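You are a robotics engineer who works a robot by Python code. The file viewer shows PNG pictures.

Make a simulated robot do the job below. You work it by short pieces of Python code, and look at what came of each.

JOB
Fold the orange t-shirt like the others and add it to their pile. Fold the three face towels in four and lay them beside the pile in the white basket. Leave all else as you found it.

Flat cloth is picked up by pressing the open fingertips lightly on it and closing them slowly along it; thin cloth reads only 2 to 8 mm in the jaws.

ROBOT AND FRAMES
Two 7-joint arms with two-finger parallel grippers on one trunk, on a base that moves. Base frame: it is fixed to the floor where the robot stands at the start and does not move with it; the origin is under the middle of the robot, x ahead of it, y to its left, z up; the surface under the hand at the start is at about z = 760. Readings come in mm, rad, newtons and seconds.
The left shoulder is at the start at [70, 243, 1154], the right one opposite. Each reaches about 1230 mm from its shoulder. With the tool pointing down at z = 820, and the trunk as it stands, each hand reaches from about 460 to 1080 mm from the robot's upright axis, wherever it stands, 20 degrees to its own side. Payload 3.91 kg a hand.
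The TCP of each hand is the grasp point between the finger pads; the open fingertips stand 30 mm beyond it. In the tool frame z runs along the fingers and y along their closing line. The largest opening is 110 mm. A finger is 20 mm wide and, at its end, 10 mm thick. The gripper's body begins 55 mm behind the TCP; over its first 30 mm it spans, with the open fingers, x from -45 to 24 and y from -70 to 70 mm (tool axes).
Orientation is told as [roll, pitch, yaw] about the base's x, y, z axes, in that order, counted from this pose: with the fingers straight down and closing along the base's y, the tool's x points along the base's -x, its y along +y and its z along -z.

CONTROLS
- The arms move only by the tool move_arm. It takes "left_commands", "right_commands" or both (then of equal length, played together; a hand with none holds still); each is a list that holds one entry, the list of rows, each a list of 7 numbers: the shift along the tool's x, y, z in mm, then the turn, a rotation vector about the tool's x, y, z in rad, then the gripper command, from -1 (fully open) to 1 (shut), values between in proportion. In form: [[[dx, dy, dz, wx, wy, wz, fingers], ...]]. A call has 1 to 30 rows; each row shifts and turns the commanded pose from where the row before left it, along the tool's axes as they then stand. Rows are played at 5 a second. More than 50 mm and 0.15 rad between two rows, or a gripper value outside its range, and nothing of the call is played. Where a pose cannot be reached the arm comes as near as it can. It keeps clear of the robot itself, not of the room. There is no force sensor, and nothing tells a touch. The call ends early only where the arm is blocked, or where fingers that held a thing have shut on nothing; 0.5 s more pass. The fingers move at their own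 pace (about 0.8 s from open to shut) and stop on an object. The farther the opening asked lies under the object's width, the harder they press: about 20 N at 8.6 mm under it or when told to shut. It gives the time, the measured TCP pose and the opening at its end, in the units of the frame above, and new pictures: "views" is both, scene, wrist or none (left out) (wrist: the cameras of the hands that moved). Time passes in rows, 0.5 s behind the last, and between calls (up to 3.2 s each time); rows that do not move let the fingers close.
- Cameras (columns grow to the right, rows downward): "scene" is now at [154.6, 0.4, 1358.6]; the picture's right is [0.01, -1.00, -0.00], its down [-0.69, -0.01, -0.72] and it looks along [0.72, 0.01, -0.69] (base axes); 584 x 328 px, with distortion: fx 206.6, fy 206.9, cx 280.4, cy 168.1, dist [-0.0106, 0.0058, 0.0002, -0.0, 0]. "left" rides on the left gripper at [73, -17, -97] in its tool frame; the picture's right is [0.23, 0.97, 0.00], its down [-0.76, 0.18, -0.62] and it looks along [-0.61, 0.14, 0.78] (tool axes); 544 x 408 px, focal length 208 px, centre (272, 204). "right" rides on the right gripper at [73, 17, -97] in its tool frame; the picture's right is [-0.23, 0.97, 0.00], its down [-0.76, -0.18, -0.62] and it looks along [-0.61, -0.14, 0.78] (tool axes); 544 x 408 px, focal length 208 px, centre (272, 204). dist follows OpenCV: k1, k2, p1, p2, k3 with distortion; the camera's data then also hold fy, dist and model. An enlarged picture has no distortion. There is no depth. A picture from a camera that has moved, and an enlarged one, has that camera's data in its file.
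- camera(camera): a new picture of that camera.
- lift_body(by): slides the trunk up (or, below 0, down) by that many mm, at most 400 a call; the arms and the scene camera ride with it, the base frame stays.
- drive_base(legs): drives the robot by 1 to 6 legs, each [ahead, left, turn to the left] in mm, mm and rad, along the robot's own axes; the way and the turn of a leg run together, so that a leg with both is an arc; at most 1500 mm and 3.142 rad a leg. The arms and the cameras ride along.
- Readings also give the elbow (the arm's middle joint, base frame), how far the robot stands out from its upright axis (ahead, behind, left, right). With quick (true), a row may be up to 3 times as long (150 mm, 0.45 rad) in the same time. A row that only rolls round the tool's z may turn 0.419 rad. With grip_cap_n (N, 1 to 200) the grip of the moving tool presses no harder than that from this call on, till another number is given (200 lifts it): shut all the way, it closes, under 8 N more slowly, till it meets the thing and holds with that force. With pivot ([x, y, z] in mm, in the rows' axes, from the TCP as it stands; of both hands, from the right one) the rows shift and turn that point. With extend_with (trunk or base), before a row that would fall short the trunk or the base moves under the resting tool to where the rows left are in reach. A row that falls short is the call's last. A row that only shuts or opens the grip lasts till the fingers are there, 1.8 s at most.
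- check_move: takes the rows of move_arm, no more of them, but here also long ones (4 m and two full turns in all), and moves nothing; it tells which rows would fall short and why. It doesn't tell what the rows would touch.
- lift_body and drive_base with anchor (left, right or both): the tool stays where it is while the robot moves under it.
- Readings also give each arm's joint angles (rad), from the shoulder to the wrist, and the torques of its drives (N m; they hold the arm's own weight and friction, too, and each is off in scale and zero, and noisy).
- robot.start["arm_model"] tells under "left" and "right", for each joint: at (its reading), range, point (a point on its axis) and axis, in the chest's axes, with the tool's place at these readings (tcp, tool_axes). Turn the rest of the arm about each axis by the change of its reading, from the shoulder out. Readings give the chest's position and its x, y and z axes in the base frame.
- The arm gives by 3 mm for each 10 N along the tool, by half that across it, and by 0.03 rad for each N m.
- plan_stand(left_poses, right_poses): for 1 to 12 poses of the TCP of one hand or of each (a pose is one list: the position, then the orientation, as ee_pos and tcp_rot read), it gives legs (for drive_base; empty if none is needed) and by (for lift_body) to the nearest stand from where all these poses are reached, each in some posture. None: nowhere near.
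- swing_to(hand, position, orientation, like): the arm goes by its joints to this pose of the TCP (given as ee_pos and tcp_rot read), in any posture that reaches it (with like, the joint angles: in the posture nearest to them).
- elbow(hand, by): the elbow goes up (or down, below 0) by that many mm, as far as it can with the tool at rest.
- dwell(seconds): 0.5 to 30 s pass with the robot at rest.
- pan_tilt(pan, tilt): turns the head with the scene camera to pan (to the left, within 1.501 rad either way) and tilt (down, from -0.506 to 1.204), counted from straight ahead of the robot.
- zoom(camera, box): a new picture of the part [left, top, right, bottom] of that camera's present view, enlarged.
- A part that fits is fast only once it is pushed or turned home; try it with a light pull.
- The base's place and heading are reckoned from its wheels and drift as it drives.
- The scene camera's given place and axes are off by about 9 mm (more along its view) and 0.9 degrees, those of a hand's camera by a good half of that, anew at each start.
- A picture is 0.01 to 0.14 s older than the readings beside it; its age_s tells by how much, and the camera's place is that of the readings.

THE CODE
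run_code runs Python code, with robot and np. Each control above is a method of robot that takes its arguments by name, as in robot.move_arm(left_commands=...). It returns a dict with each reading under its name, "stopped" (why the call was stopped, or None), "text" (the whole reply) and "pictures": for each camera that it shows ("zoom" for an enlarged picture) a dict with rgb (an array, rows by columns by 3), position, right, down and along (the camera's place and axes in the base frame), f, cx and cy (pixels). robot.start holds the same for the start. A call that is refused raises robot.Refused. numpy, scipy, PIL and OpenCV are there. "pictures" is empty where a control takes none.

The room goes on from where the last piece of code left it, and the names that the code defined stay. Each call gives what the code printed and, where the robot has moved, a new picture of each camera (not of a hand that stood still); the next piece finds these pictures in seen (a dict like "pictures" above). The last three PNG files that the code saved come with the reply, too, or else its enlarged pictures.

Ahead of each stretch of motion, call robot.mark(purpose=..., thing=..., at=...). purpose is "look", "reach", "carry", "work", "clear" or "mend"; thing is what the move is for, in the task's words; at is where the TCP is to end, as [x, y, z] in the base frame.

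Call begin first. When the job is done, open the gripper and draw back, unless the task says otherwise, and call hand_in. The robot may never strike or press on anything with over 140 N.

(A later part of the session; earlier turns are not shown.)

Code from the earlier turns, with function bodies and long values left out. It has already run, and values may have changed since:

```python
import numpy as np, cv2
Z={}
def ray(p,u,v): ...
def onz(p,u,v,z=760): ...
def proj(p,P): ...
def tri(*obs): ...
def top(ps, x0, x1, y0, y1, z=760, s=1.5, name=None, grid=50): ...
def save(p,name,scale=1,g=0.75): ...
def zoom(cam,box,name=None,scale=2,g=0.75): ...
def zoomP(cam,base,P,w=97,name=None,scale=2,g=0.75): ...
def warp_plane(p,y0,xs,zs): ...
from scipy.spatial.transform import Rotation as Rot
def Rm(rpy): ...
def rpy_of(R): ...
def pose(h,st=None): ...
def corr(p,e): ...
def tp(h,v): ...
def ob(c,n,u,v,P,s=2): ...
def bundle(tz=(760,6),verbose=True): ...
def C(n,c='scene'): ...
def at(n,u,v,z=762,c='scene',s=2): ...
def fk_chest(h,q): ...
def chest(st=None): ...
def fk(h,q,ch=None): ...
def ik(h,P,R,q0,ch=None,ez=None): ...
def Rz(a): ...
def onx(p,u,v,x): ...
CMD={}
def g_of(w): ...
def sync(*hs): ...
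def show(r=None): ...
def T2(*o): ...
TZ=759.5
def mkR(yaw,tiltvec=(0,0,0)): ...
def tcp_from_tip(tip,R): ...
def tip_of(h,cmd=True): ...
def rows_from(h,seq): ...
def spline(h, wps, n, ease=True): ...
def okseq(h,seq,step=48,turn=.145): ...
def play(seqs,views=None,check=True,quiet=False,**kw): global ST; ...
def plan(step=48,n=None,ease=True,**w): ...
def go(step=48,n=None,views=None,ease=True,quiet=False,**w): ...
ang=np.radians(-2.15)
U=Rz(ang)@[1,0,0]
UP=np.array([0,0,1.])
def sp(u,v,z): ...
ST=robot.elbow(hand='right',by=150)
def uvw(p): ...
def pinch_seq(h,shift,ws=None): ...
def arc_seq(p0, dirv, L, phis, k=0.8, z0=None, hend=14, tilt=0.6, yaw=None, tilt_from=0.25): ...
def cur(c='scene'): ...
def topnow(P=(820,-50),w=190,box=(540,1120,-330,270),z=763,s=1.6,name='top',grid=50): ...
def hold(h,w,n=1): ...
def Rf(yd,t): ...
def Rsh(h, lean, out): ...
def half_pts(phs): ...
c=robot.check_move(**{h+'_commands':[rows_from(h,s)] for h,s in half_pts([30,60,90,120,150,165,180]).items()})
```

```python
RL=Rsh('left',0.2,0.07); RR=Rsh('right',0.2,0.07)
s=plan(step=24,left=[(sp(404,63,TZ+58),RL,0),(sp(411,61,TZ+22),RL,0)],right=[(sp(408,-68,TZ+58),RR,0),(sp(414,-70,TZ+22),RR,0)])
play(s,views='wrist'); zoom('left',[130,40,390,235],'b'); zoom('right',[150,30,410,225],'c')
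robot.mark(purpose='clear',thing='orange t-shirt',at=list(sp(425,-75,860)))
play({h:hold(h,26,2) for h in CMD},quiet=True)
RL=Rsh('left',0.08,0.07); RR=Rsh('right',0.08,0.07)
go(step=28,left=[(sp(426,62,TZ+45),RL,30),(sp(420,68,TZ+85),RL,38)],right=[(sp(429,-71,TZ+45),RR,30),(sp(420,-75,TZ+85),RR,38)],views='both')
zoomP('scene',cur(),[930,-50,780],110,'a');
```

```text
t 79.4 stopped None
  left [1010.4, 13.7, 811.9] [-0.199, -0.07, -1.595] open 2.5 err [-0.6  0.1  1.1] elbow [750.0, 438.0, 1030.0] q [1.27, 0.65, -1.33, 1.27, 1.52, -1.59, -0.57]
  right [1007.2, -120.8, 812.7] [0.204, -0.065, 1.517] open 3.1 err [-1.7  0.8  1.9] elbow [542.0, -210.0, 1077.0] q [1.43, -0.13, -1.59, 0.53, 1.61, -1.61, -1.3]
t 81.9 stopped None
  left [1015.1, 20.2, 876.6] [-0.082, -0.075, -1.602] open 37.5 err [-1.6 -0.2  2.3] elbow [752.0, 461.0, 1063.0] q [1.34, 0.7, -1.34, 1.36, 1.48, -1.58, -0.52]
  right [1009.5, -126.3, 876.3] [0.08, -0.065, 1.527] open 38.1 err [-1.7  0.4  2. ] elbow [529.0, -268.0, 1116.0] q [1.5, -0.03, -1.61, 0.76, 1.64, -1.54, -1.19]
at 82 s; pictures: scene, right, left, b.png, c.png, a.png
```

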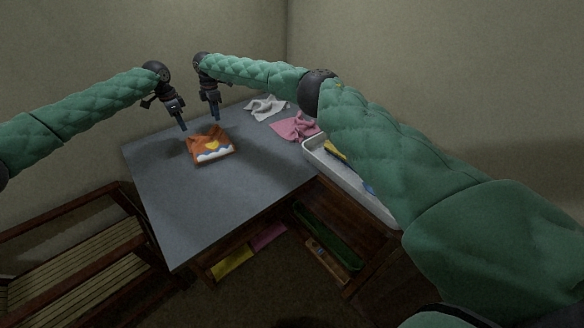

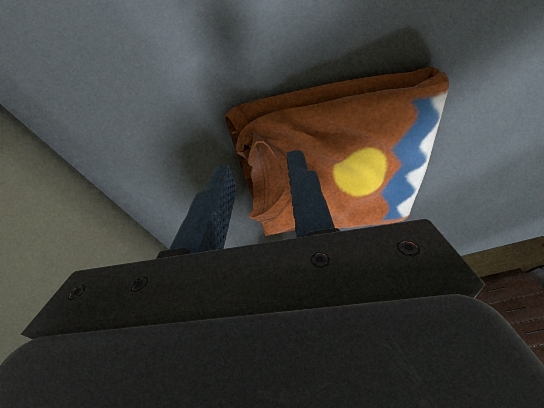

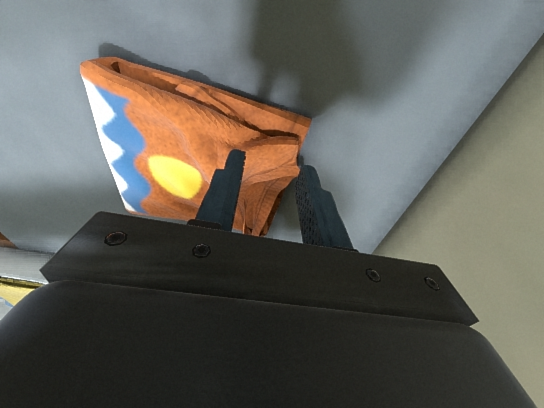

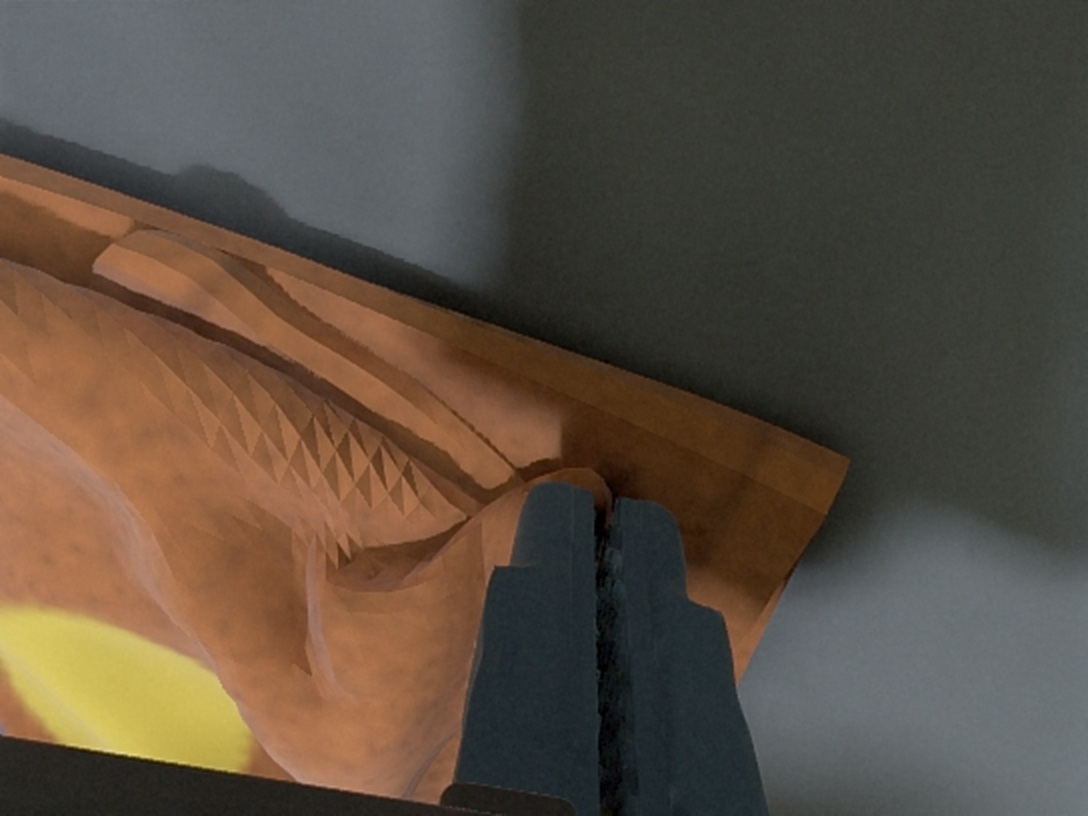

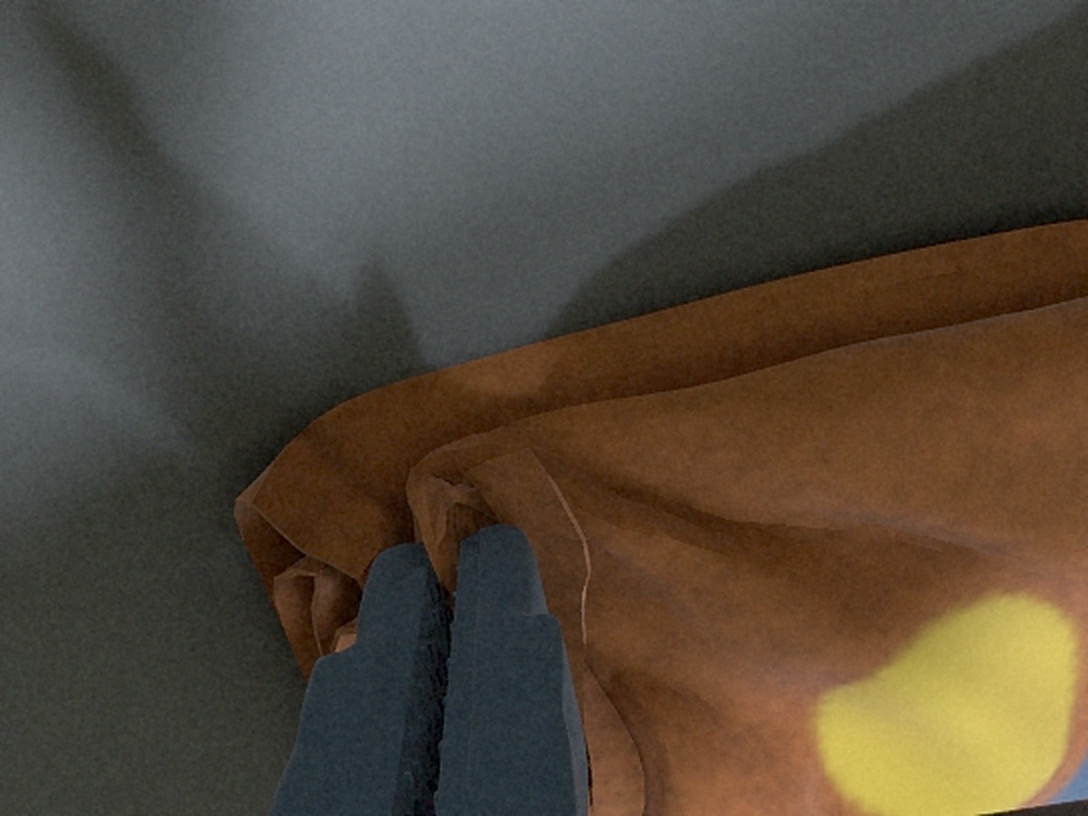

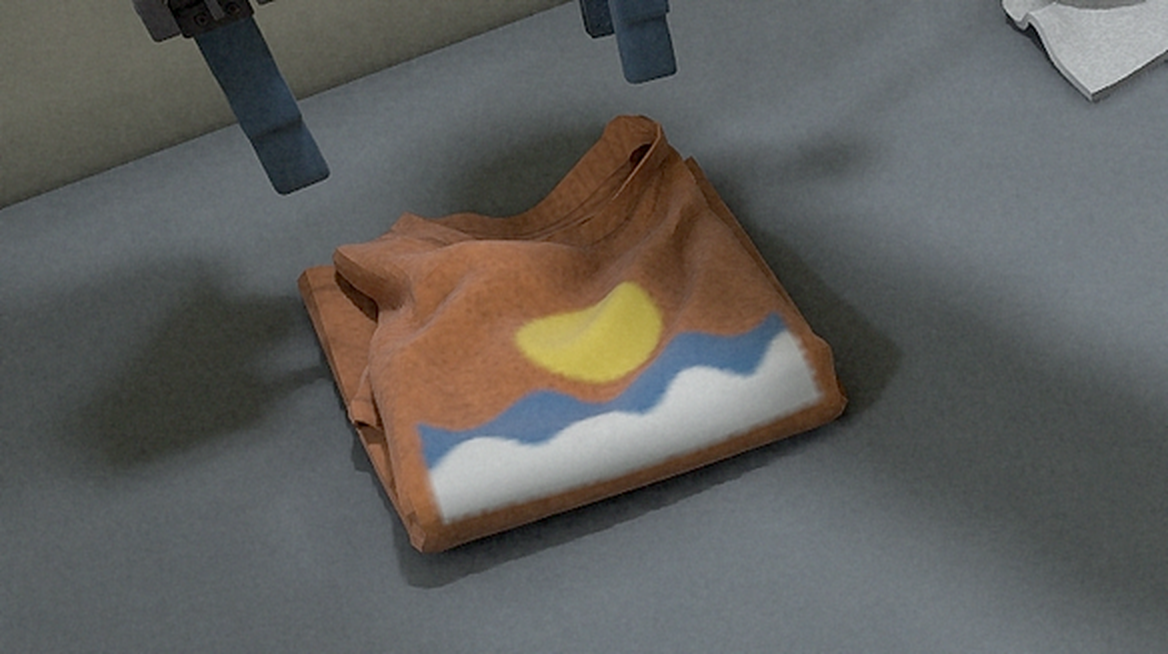

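```python
Z['a0']=Z['a']
zoom('left',[60,30,340,240],'b'); zoom('right',[195,40,475,250],'c'); topnow(P=(930,-50),w=110,box=(780,1110,-210,120),z=778,s=2.5)
```

```text
at 82 s; pictures: b.png, c.png, top.png
```

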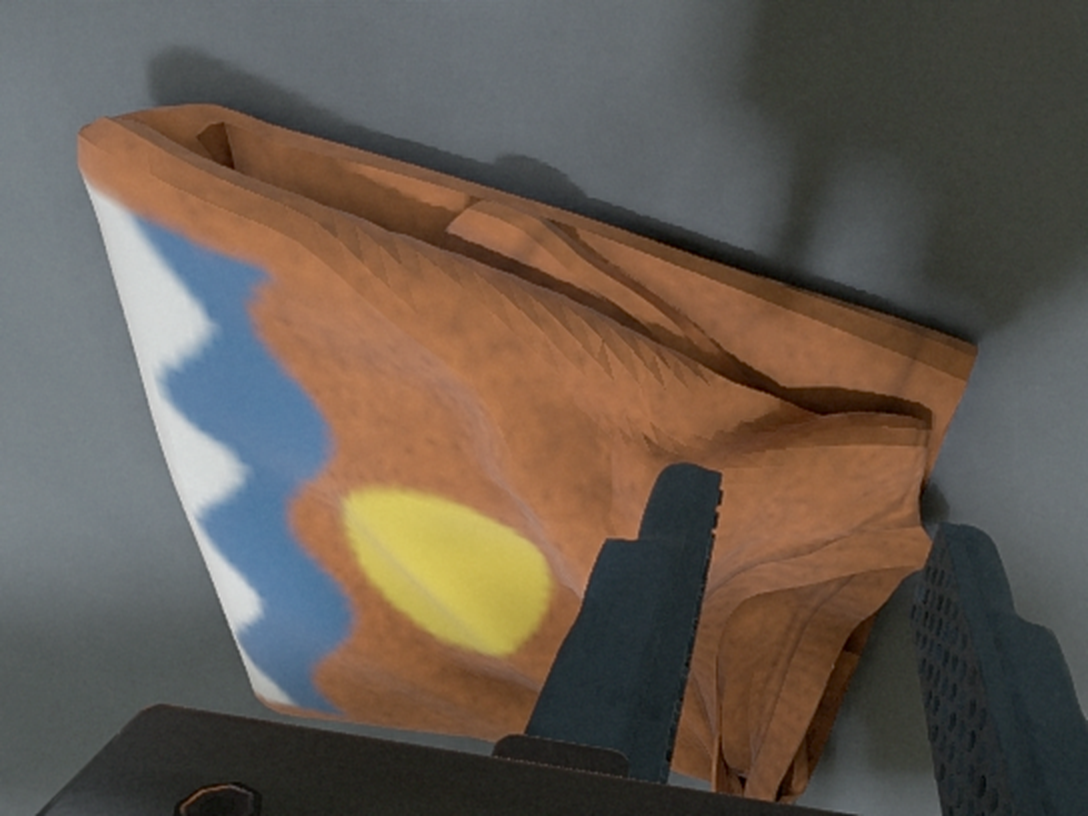

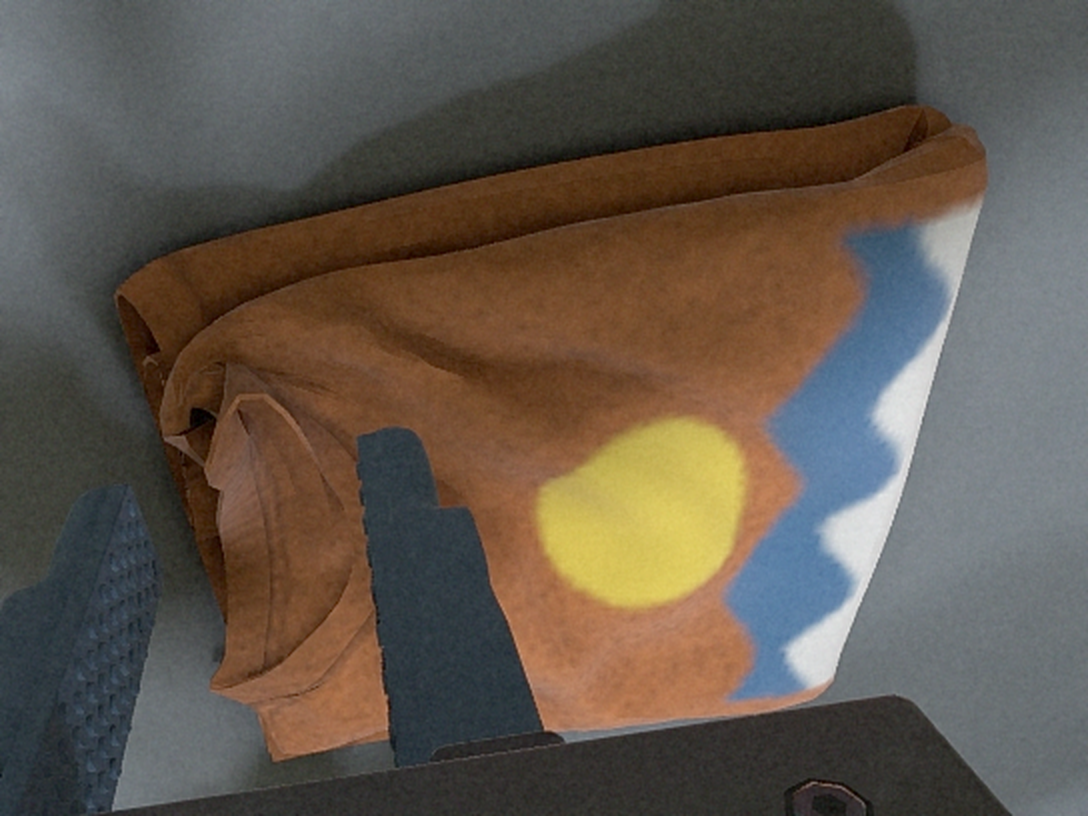

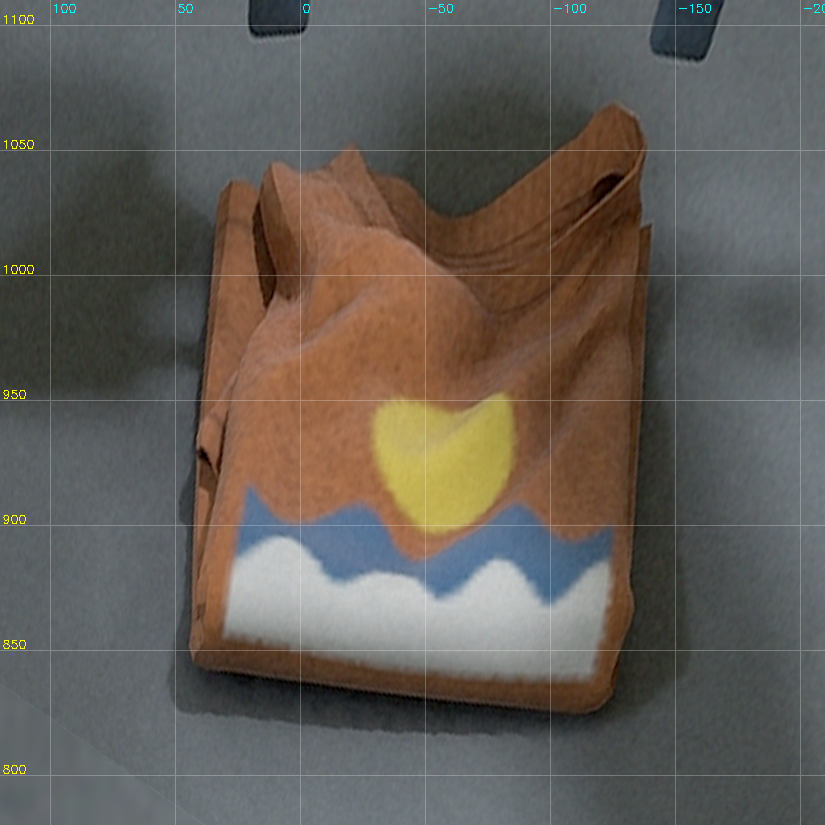

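```python
for nm,o in [('foldL',[('a0','scene',422,540),('b','left',85,130)]),('foldR',[('a0','scene',845,400),('c','right',975,135)]),('printL',[('a0','scene',445,521),('b','left',88,180)]),('printR',[('a0','scene',822,398),('c','right',982,200)]),('blueL',[('a0','scene',419,424),('b','left',270,275)]),('blueR',[('a0','scene',778,313),('c','right',843,238)]),('collarR',[('a0','scene',660,128),('c','right',238,398)]),('collarL',[('a0','scene',405,213),('c','right',212,688)]),('shL',[('a0','scene',336,250),('b','left',928,415)])]:
    X,e=T2(*o); print(nm,uvw(X),e)
print('rim right',[at('R3',u,v,828,'right')[:2] for u,v in [(0,182),(310,388),(465,492)]],[at('bk3',u,v,828)[:2] for u,v in [(560,5),(1090,280)]])
q=np.array(ST['right_joint angles'])
for P in ([830,-90,790],[700,-400,1080],[640,-570,1040],[560,-578,980],[470,-585,840]):
    for ez in (950,1080,1250):
        qq,e,el=ik('right',np.array(P,float),mkR(1.5),q,ez=ez); print(P,round(e,1),el.round(),qq.round(2))
```

```text
foldL [250.6  83.2 783.3] [0.9, 0.9]
foldR [246.7 -80.7 775.6] [1.6, 1.6]
printL [251.1  73.9 787.2] [0.2, 0.2]
printR [245.8 -70.1 782.5] [2.9, 2.9]
blueL [294.4  68.  798.4] [0.9, 0.9]
blueR [286.  -73.7 796.2] [0.6, 0.6]
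collarR [417.2 -77.  806.4] [0.1, 0.1]
collarL [455.1  29.8 779.4] [0.9, 0.9]
shL [439.3  66.6 782.1] [4.0, 4.0]
rim right [array([ 391.9, -717.8]), array([ 527.4, -710.7]), array([ 643.5, -705.4])] [array([ 619. , -702.8]), array([ 286. , -722.8])]
[830, -90, 790] 0.0 [ 426. -384.  951.] [ 1.16  0.26 -1.32  1.47  1.16 -1.66 -0.8 ]
[830, -90, 790] 0.0 [ 454. -405. 1080.] [ 1.44  0.27 -1.71  1.47  1.46 -1.38 -0.73]
[830, -90, 790] 0.0 [ 491. -342. 1248.] [ 1.79  0.12 -2.23  1.47  1.91 -0.98 -0.78]
[700, -400, 1080] 0.5 [ 271. -556. 1064.] [ 1.31  0.7  -0.97  1.67  1.4  -2.01 -1.07]
[700, -400, 1080] 0.0 [ 265. -562. 1081.] [ 1.36  0.72 -1.03  1.67  1.44 -1.97 -1.06]
[700, -400, 1080] 0.0 [ 231. -573. 1250.] [ 1.82  0.79 -1.7   1.67  1.75 -1.6  -1.07]
[640, -570, 1040] 0.3 [ 182. -584. 1028.] [ 1.16  0.85 -0.8   1.57  1.28 -2.01 -1.39]
[640, -570, 1040] 0.0 [ 163. -600. 1081.] [ 1.31  0.92 -1.04  1.57  1.41 -1.89 -1.36]
[640, -570, 1040] 0.0 [ 141. -602. 1249.] [ 1.88  0.96 -1.88  1.57  1.75 -1.52 -1.36]
[560, -578, 980] 0.1 [ 101. -585.  970.] [ 0.9   0.93 -0.59  1.73  1.23 -2.01 -1.41]
[560, -578, 980] 0.0 [  69. -616. 1081.] [ 1.24  1.09 -1.11  1.73  1.45 -1.76 -1.35]
[560, -578, 980] 0.0 [  67. -613. 1249.] [ 1.97  1.09 -2.07  1.73  1.73 -1.4  -1.35]
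[470, -585, 840] 0.0 [ -25. -581.  952.] [ 0.57  1.1  -0.54  1.86  1.22 -1.75 -1.44]
[470, -585, 840] 0.0 [ -27. -615. 1082.] [ 1.13  1.27 -1.28  1.86  1.41 -1.48 -1.37]
[470, -585, 840] 0.0 [  20. -615. 1248.] [ 2.08  1.15 -2.46  1.86  1.66 -1.11 -1.35]
at 82 s; pictures: none, as the robot has not moved
```

```python
def Rb(h,yaw,lean,out,dy=0):   # closing along the direction yaw; lean>0: body ahead; out>0: body to its own side
    sg=1 if h=='left' else -1; u=Rz(yaw)@[1,0,0]; v=Rz(yaw)@[0,1,0]
    return Rot.from_rotvec(v*lean).as_matrix()@Rot.from_rotvec(-sg*u*out).as_matrix()@mkR(yaw-sg*np.pi/2+dy)
ya=ang+np.radians(-2)
RL=Rb('left',ya,-0.2,0.17); RR=Rb('right',ya,-0.2,0.0)
gl=sp(260,64,0); gr=sp(255,-55,0)
robot.mark(purpose='reach',thing='folded orange t-shirt',at=list(gr+UP*795))
go(step=40,left=[(gl+U*8+UP*(TZ+70),RL,40),(gl+UP*(TZ+42),RL,40)],right=[(gr+U*8+UP*(TZ+70),RR,40),(gr+UP*(TZ+42),RR,40)],quiet=True)
go(step=14,left=[(gl+UP*(TZ+5),RL,40)],right=[(gr+UP*(TZ+5),RR,40)],views='both')
zoom('left',[150,60,390,240],'a'); zoom('right',[150,60,390,240],'b');
```

```text
t 85.7 stopped None
  left [847.5, 26.0, 796.9] [0.201, -0.168, -1.677] open 40.6 err [-1.2  0.1  3.4] elbow [713.0, 555.0, 1017.0] q [1.18, 0.87, -1.39, 1.9, 1.12, -1.33, -0.18]
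  right [837.4, -97.5, 796.7] [-0.201, 0.002, 1.498] open 41.2 err [-1.4  0.4  2.8] elbow [433.0, -429.0, 1091.0] q [1.46, 0.32, -1.73, 1.58, 1.29, -1.25, -0.62]
at 86 s; pictures: scene, right, left, a.png, b.png
```

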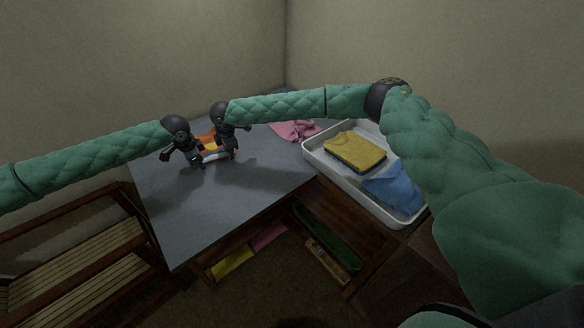

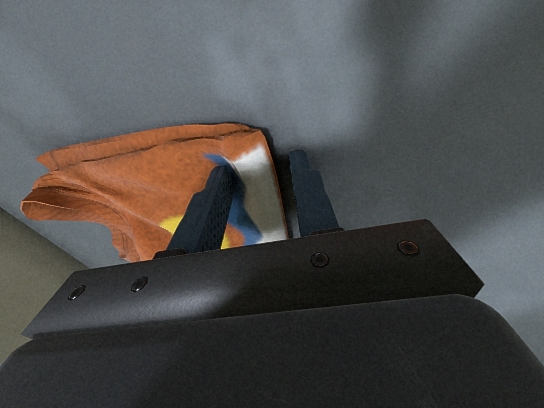

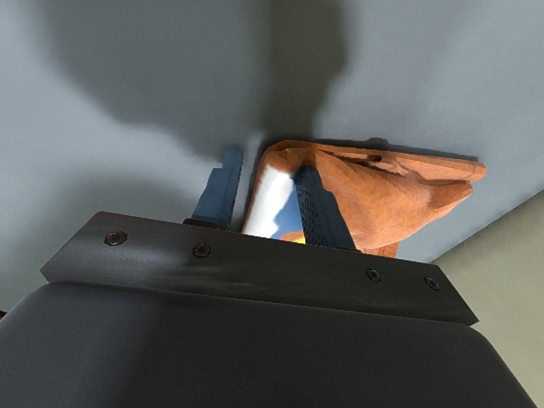

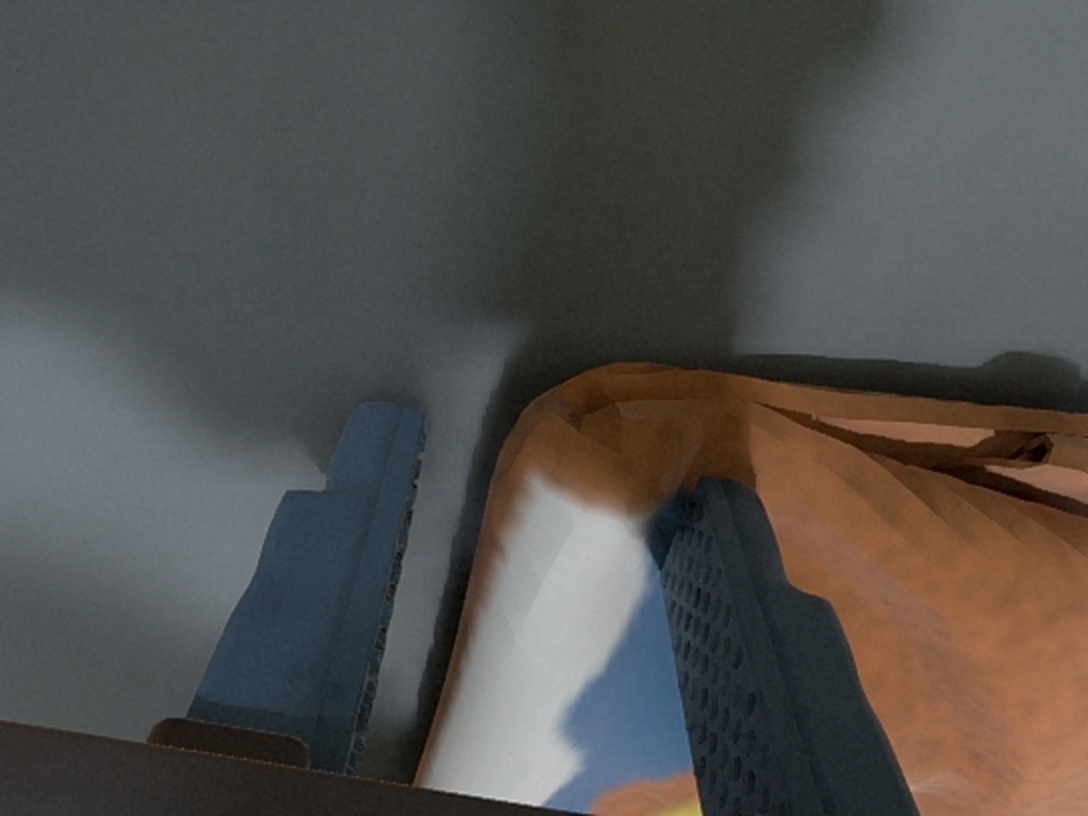

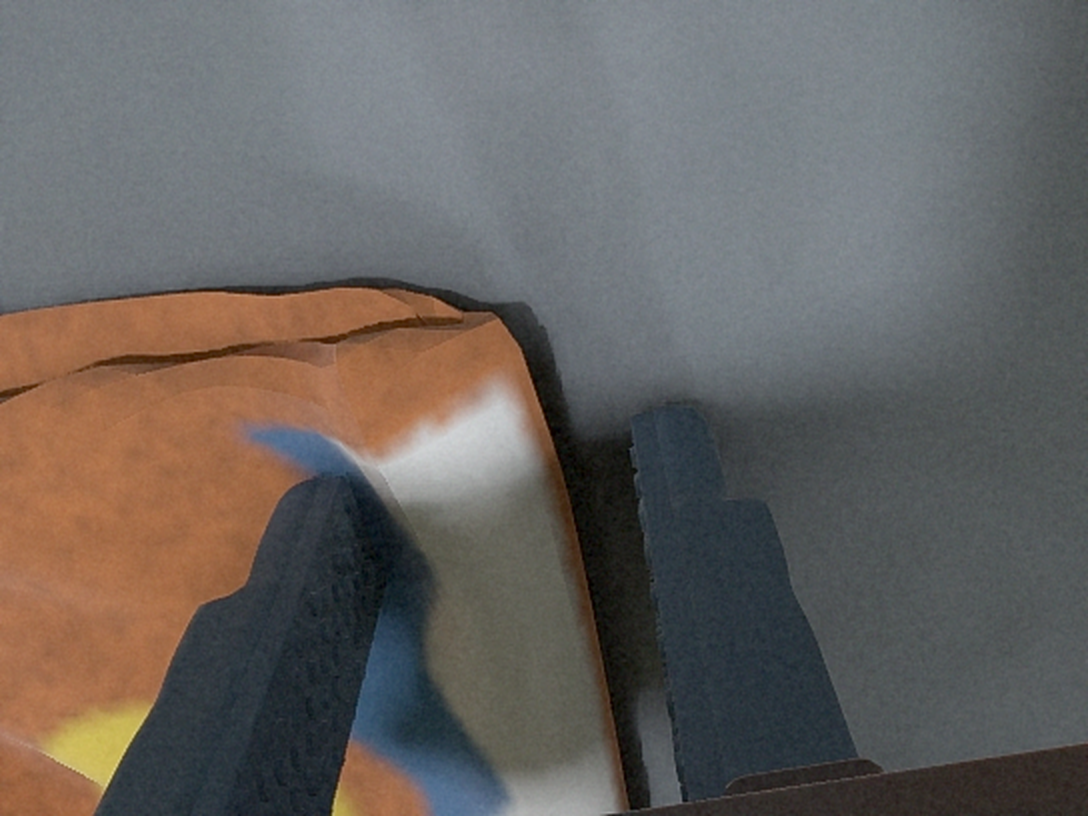

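```python
robot.mark(purpose='carry',thing='folded orange t-shirt',at=[470,-585,840])
play({h:pinch_seq(h,U*13,[33,26,19,12,0,0]) for h in('left','right')},views='wrist')
zoom('left',[150,60,390,240],'a'); zoom('right',[150,60,390,240],'b');
```

```text
t 87.2 stopped None
  left [859.5, 24.7, 797.4] [0.206, -0.173, -1.681] open 8.4 err [-2.2 -0.7  3.9] elbow [714.0, 552.0, 1016.0] q [1.18, 0.86, -1.39, 1.87, 1.12, -1.32, -0.2]
  right [848.8, -97.5, 798.7] [-0.194, -0.004, 1.499] open 9.0 err [-3.   0.9  4.8] elbow [439.0, -422.0, 1089.0] q [1.46, 0.3, -1.72, 1.54, 1.3, -1.26, -0.65]
at 87 s; pictures: scene, right, left, a.png, b.png
```

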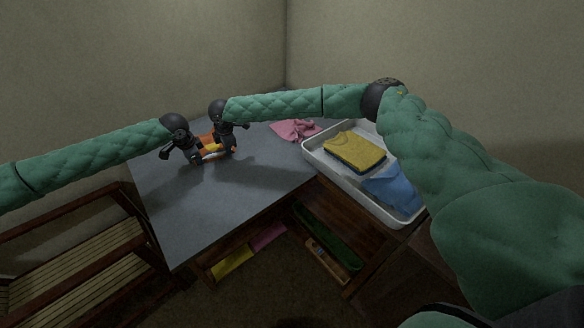

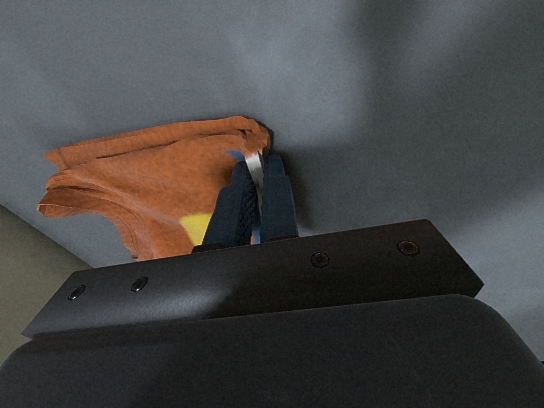

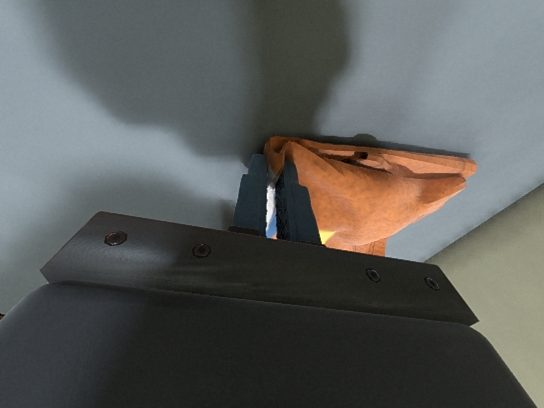

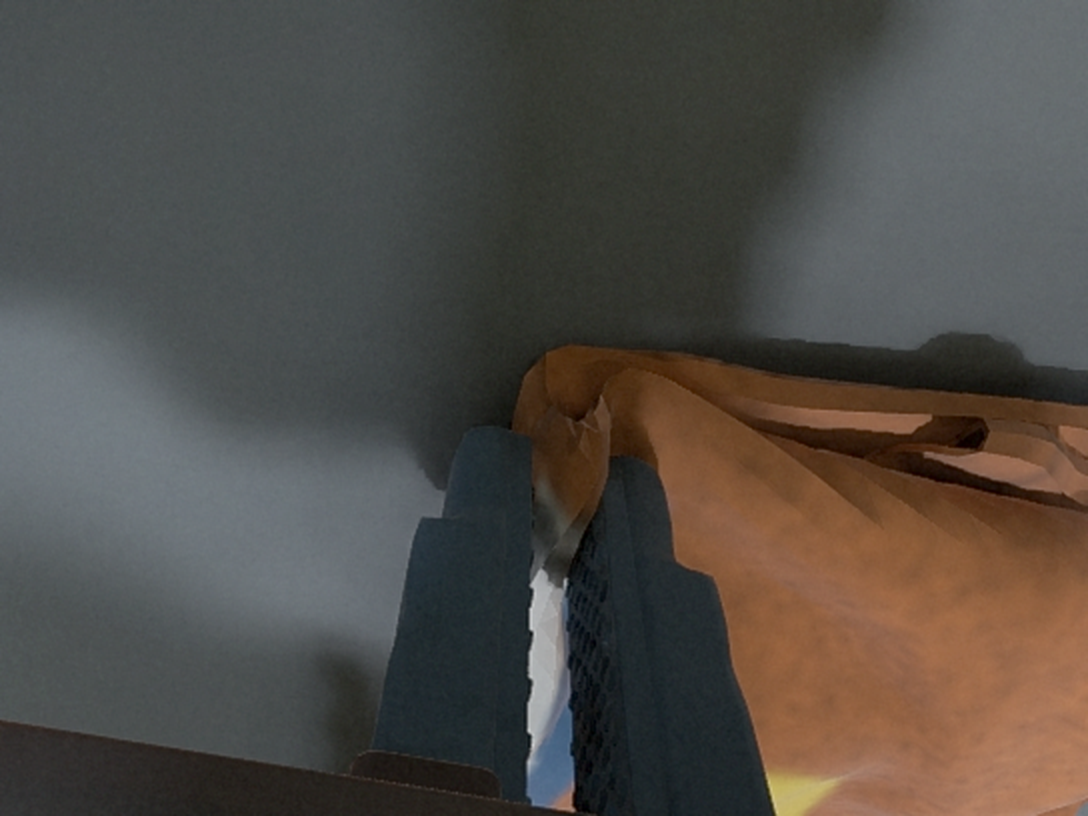

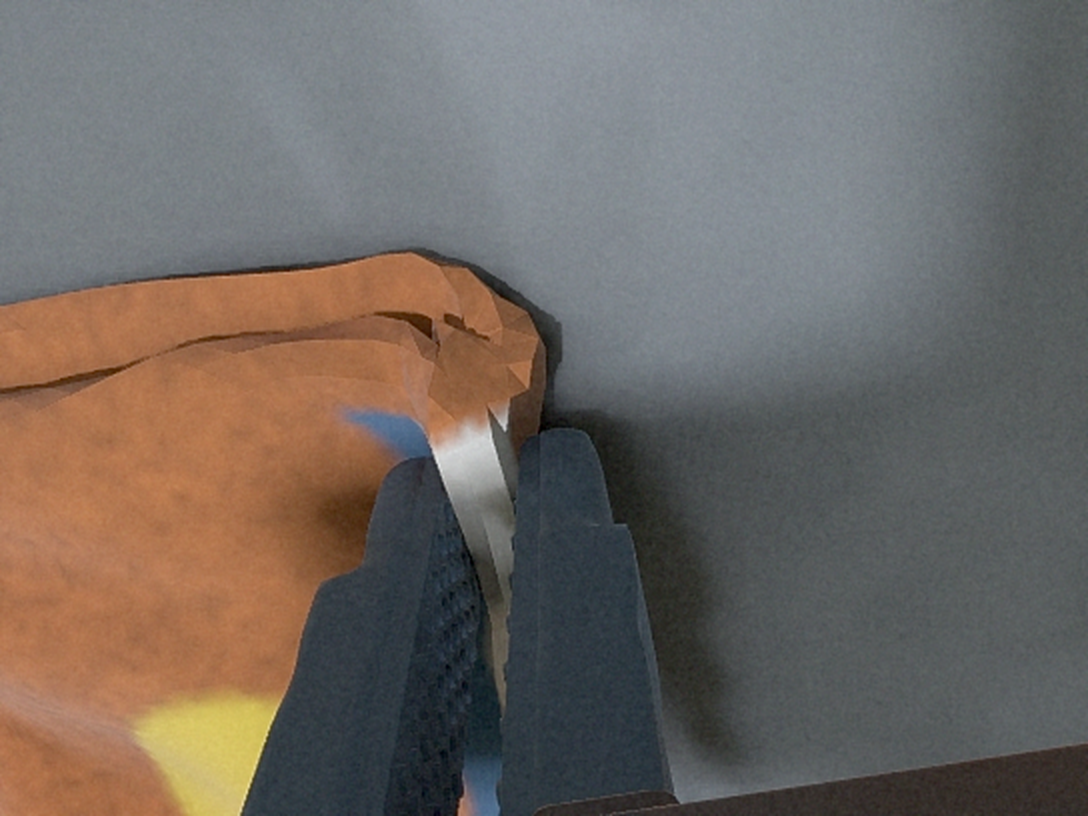

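```python
mid0=(tip_of('left')+tip_of('right'))/2; half=(tip_of('left')-tip_of('right'))/2; print(mid0,half,np.linalg.norm(half)*2)
def pair(mid,yaw,lean,w=0):
    d=Rz(yaw-ya)@half; mid=np.array(mid,float)
    return (mid+d,Rb('left',yaw,lean,0.17),w),(mid-d,Rb('right',yaw,lean,0.0),w)
def gopair(pts,**kw):
    w=[pair(*p) for p in pts]; return go(left=[a for a,b in w],right=[b for a,b in w],**kw)
gopair([(mid0+[4,0,50],ya,-0.2),(mid0+[15,-8,140],ya,-0.15),(mid0+[0,-50,235],ya+0.02,-0.1)],step=32,views='both')
zoomP('scene',cur(),[865,-85,900],130,'a');
```

```text
[862.47839861 -39.45118449 764.5       ] [ 4.73042859 59.36432469  0.        ] 119.10499569707395
t 89.8 stopped None
  left [862.2, -24.5, 1031.0] [0.099, -0.168, -1.641] open 8.1 err [-1.1  0.3  2.1] elbow [751.0, 493.0, 1112.0] q [1.44, 0.76, -1.26, 1.82, 1.45, -1.62, -0.17]
  right [854.5, -147.5, 1031.1] [-0.103, 0.0, 1.518] open 7.8 err [-1.4  1.2  1.7] elbow [422.0, -443.0, 1212.0] q [1.68, 0.35, -1.59, 1.52, 1.6, -1.52, -0.8]
at 91 s; pictures: scene, right, left, a.png
```

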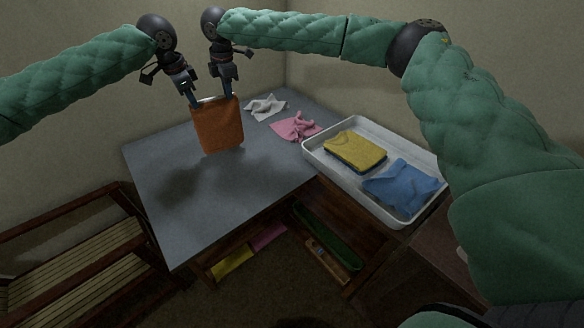

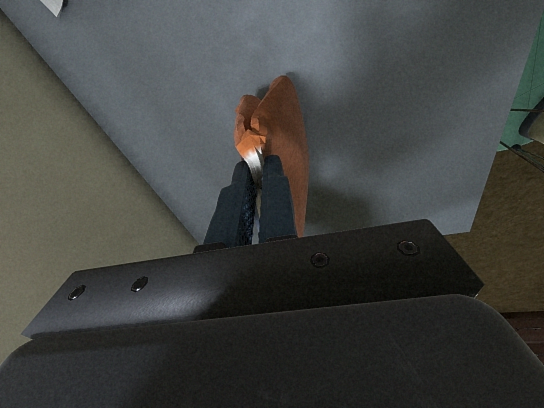

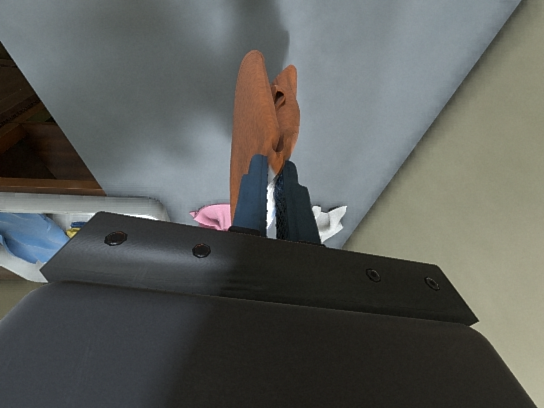

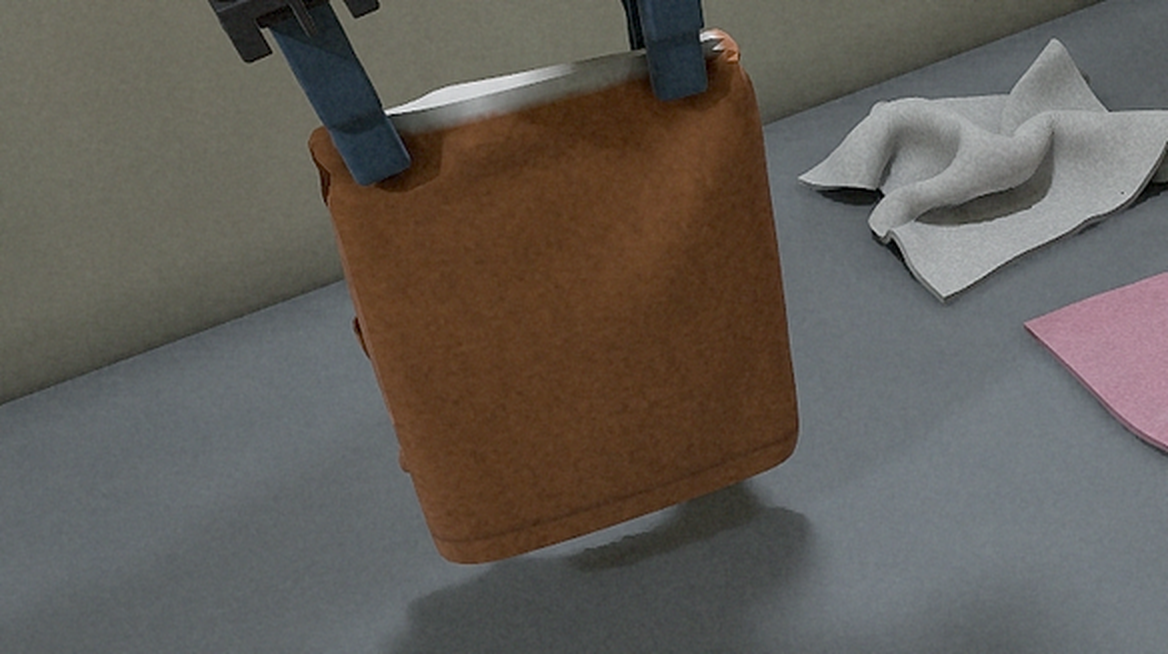

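```python
Z['L8']=ST['pictures']['left'];Z['R8']=ST['pictures']['right']
bl,e1=T2(('a','scene',450,558),('L8','left',502,101)); br,e2=T2(('a','scene',795,452),('R8','right',566,150))
m=(tip_of('left')+tip_of('right'))/2
print(bl,e1,br,e2,'mid',m,'rel',Rz(-ya-0.02)@(bl-m),Rz(-ya-0.02)@(br-m))
yp=np.radians(4.8); Up=Rz(yp)@[1,0,0]; Vp=Rz(yp)@[0,1,0]
PN=np.array([451.5,-533.5,0])   # middle of the pile's near edge
def pp(u,v,z): return PN+Up*u+Vp*v+UP*z
gopair([([790,-250,1050],ya+0.07,-0.1),([690,-440,1050],yp-0.02,-0.15),(pp(192,3,1018),yp,-0.2)],step=42,views='both')
zoomP('scene',cur(),[600,-520,880],140,'a');
```

```text
[847.05485412  -2.96312949 826.79412095] [1.6, 1.6] [ 846.48548418 -171.28469858  809.19093449] [3.0, 3.0] mid [862.47839861 -89.45118449 999.5       ] rel [ -19.9349415    85.5608993  -172.70587905] [ -11.68227617  -82.55920158 -190.30906551]
t 96.4 stopped None
  left [629.7, -450.8, 1048.7] [0.201, -0.168, -1.524] open 8.1 err [-2.  -0.3  1.7] elbow [690.0, 71.0, 1159.0] q [1.57, -0.04, -1.4, 1.39, 1.28, -1.64, 0.33]
  right [639.0, -574.0, 1049.0] [-0.197, 0.002, 1.655] open 7.8 err [-2.2  0.3  1.6] elbow [99.0, -619.0, 1185.0] q [1.67, 1.05, -1.53, 1.67, 1.6, -1.49, -1.48]
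at 97 s; pictures: scene, right, left, a.png
```

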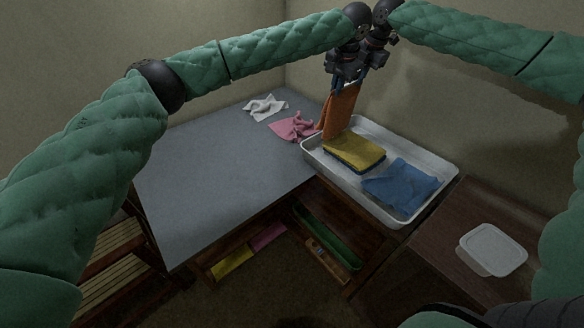

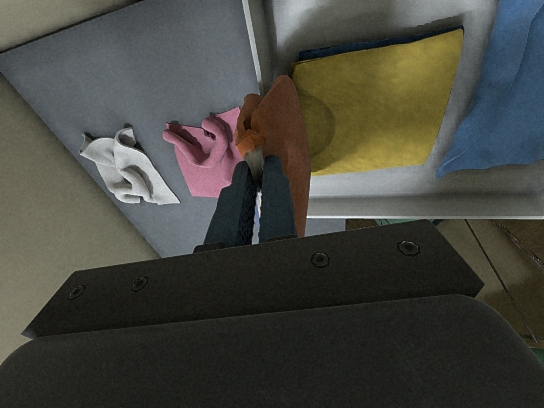

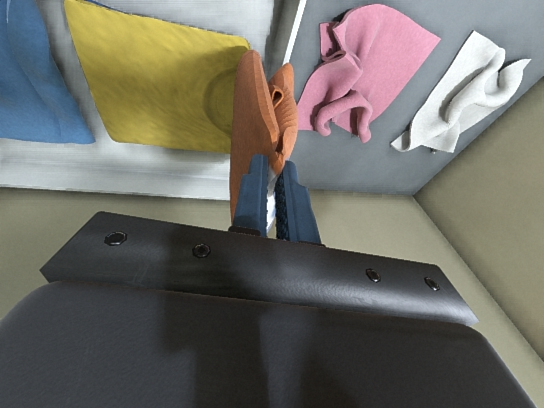

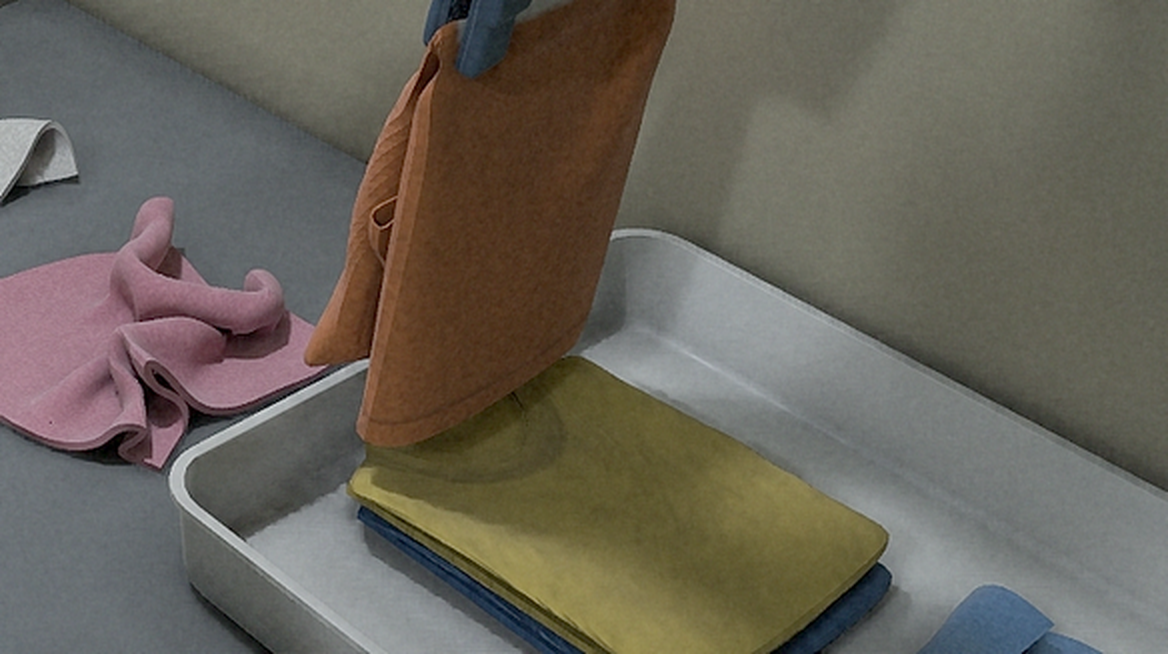

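```python
Z['L8']=ST['pictures']['left'];Z['R8']=ST['pictures']['right']
def puv(p): return np.array([(p-PN)@Up,(p-PN)@Vp,p[2]]).round(1)
for nm,o in [('hemL',[('a','scene',368,440),('L8','left',502,101)]),('shL',[('a','scene',312,360),('L8','left',582,128)]),('hemR',[('a','scene',578,345),('R8','right',566,150)]),('pile nearR',[('a','scene',888,538),('R8','right',926,56)]),('pile nearL',[('L8','left',130,2),('R8','right',850,330)]),('pile farL',[('a','scene',347,488),('L8','left',494,76)])]:
    X,e=T2(*o); print(nm,puv(X),e)
print('rim far',[puv(at('L8',u,v,828,'left')) for u,v in [(604,10),(575,110)]],[puv(at('R8',u,v,828,'right')) for u,v in [(500,10),(525,170)]])
save(Z['R8'],'b',2); save(Z['L8'],'c',2)
```

```text
hemL [189.1  84.  826.9] [1.9, 1.9]
shL [232.3  84.9 851.8] [3.8, 3.8]
hemR [192.7 -83.4 807.6] [7.7, 7.7]
pile nearR [ -4.3 -84.  798.4] [1.3, 1.3]
pile nearL [2.000e-01 8.520e+01 8.046e+02] [0.7, 0.7]
pile farL [187.5  91.6 801. ] [0.8, 0.8]
rim far [array([238. , 136.2, 828. ]), array([235.4,  89.5, 828. ])] [array([ 220. , -156.1,  828. ]), array([225.9, -77.2, 828. ])]
at 97 s; pictures: b.png, c.png
```

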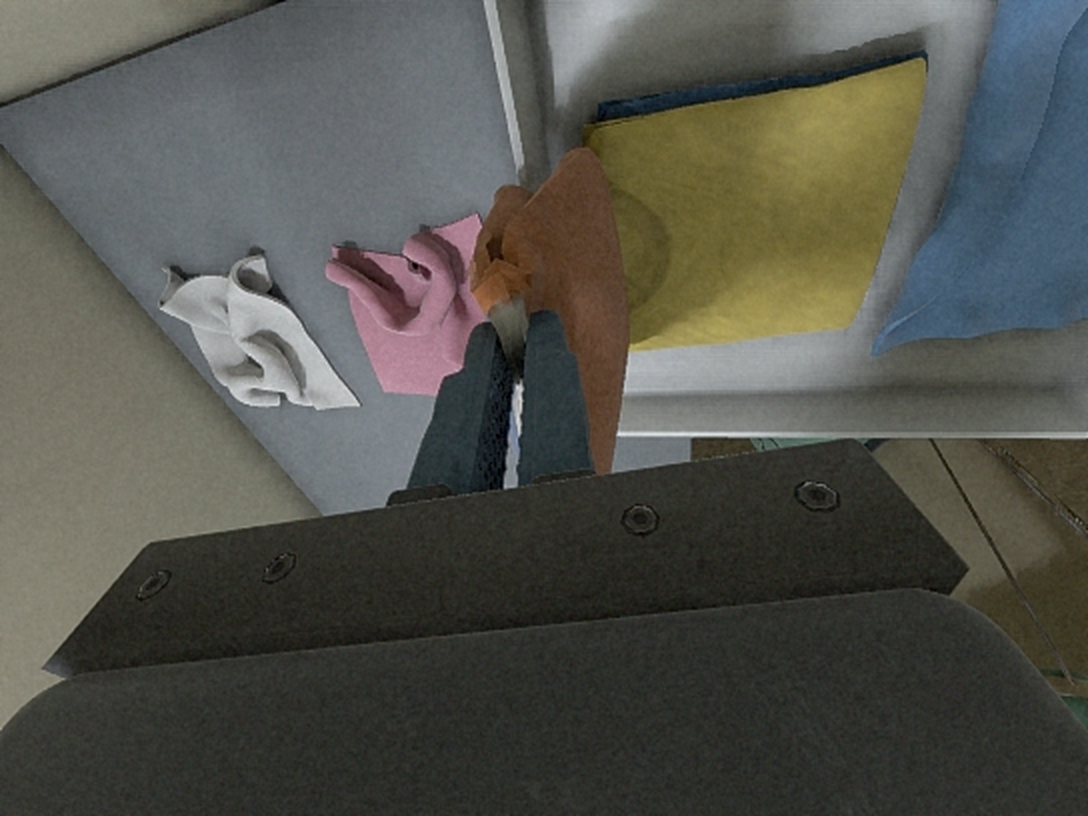

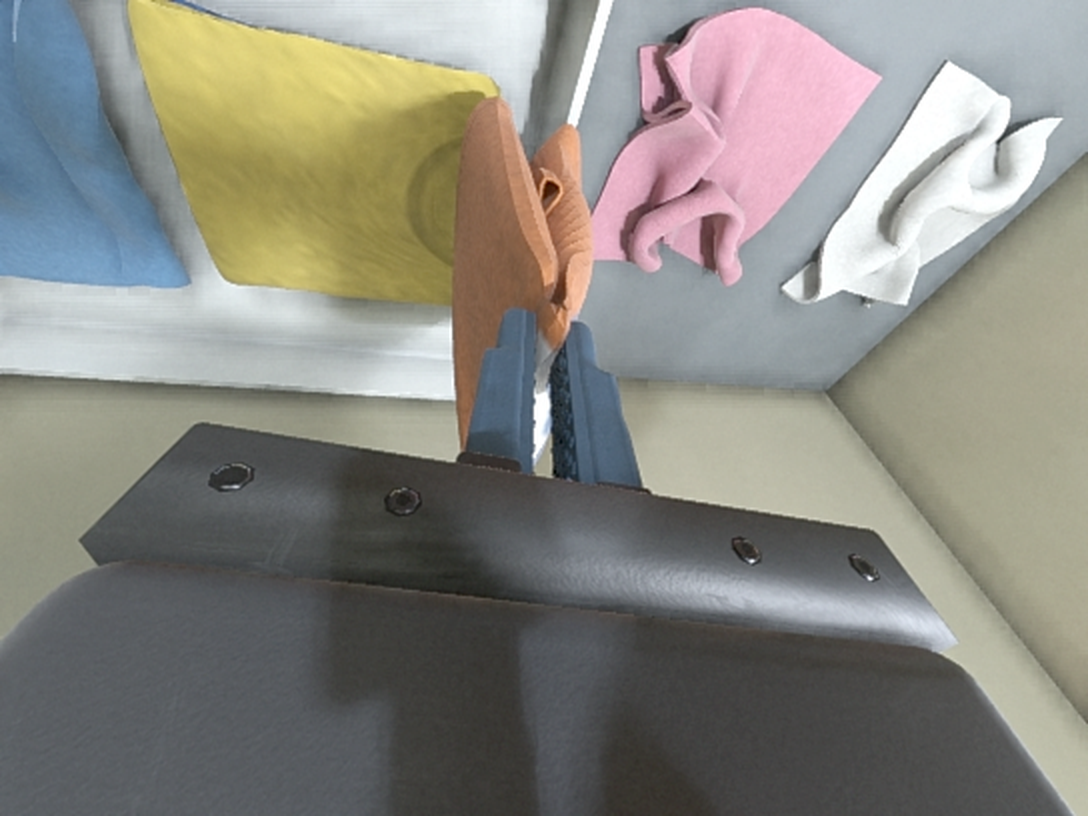

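```python
pts=[(pp(176,2,996),yp,-0.22)]
for ph,r_,ln in [(20,186,-0.3),(42,180,-0.4),(63,176,-0.48),(78,173,-0.5)]:
    a=np.radians(ph); pts.append((pp(181-r_*np.sin(a),2,803+r_*np.cos(a)),yp,ln))
gopair(pts,step=30,views='both')
zoomP('scene',cur(),[560,-520,820],110,'a');
```

```text
t 101.5 stopped None
  left [442.3, -466.9, 865.8] [0.504, -0.152, -1.574] open 7.8 err [-1.7  0.4  0.9] elbow [619.0, -16.0, 1095.0] q [1.46, -0.25, -1.7, 1.52, 0.98, -1.66, 0.7]
  right [450.9, -590.0, 866.5] [-0.499, 0.004, 1.655] open 7.8 err [-2.4  1.1  1.2] elbow [-135.0, -602.0, 1139.0] q [1.4, 1.48, -1.61, 2.02, 1.43, -0.88, -1.54]
at 102 s; pictures: scene, right, left, a.png
```

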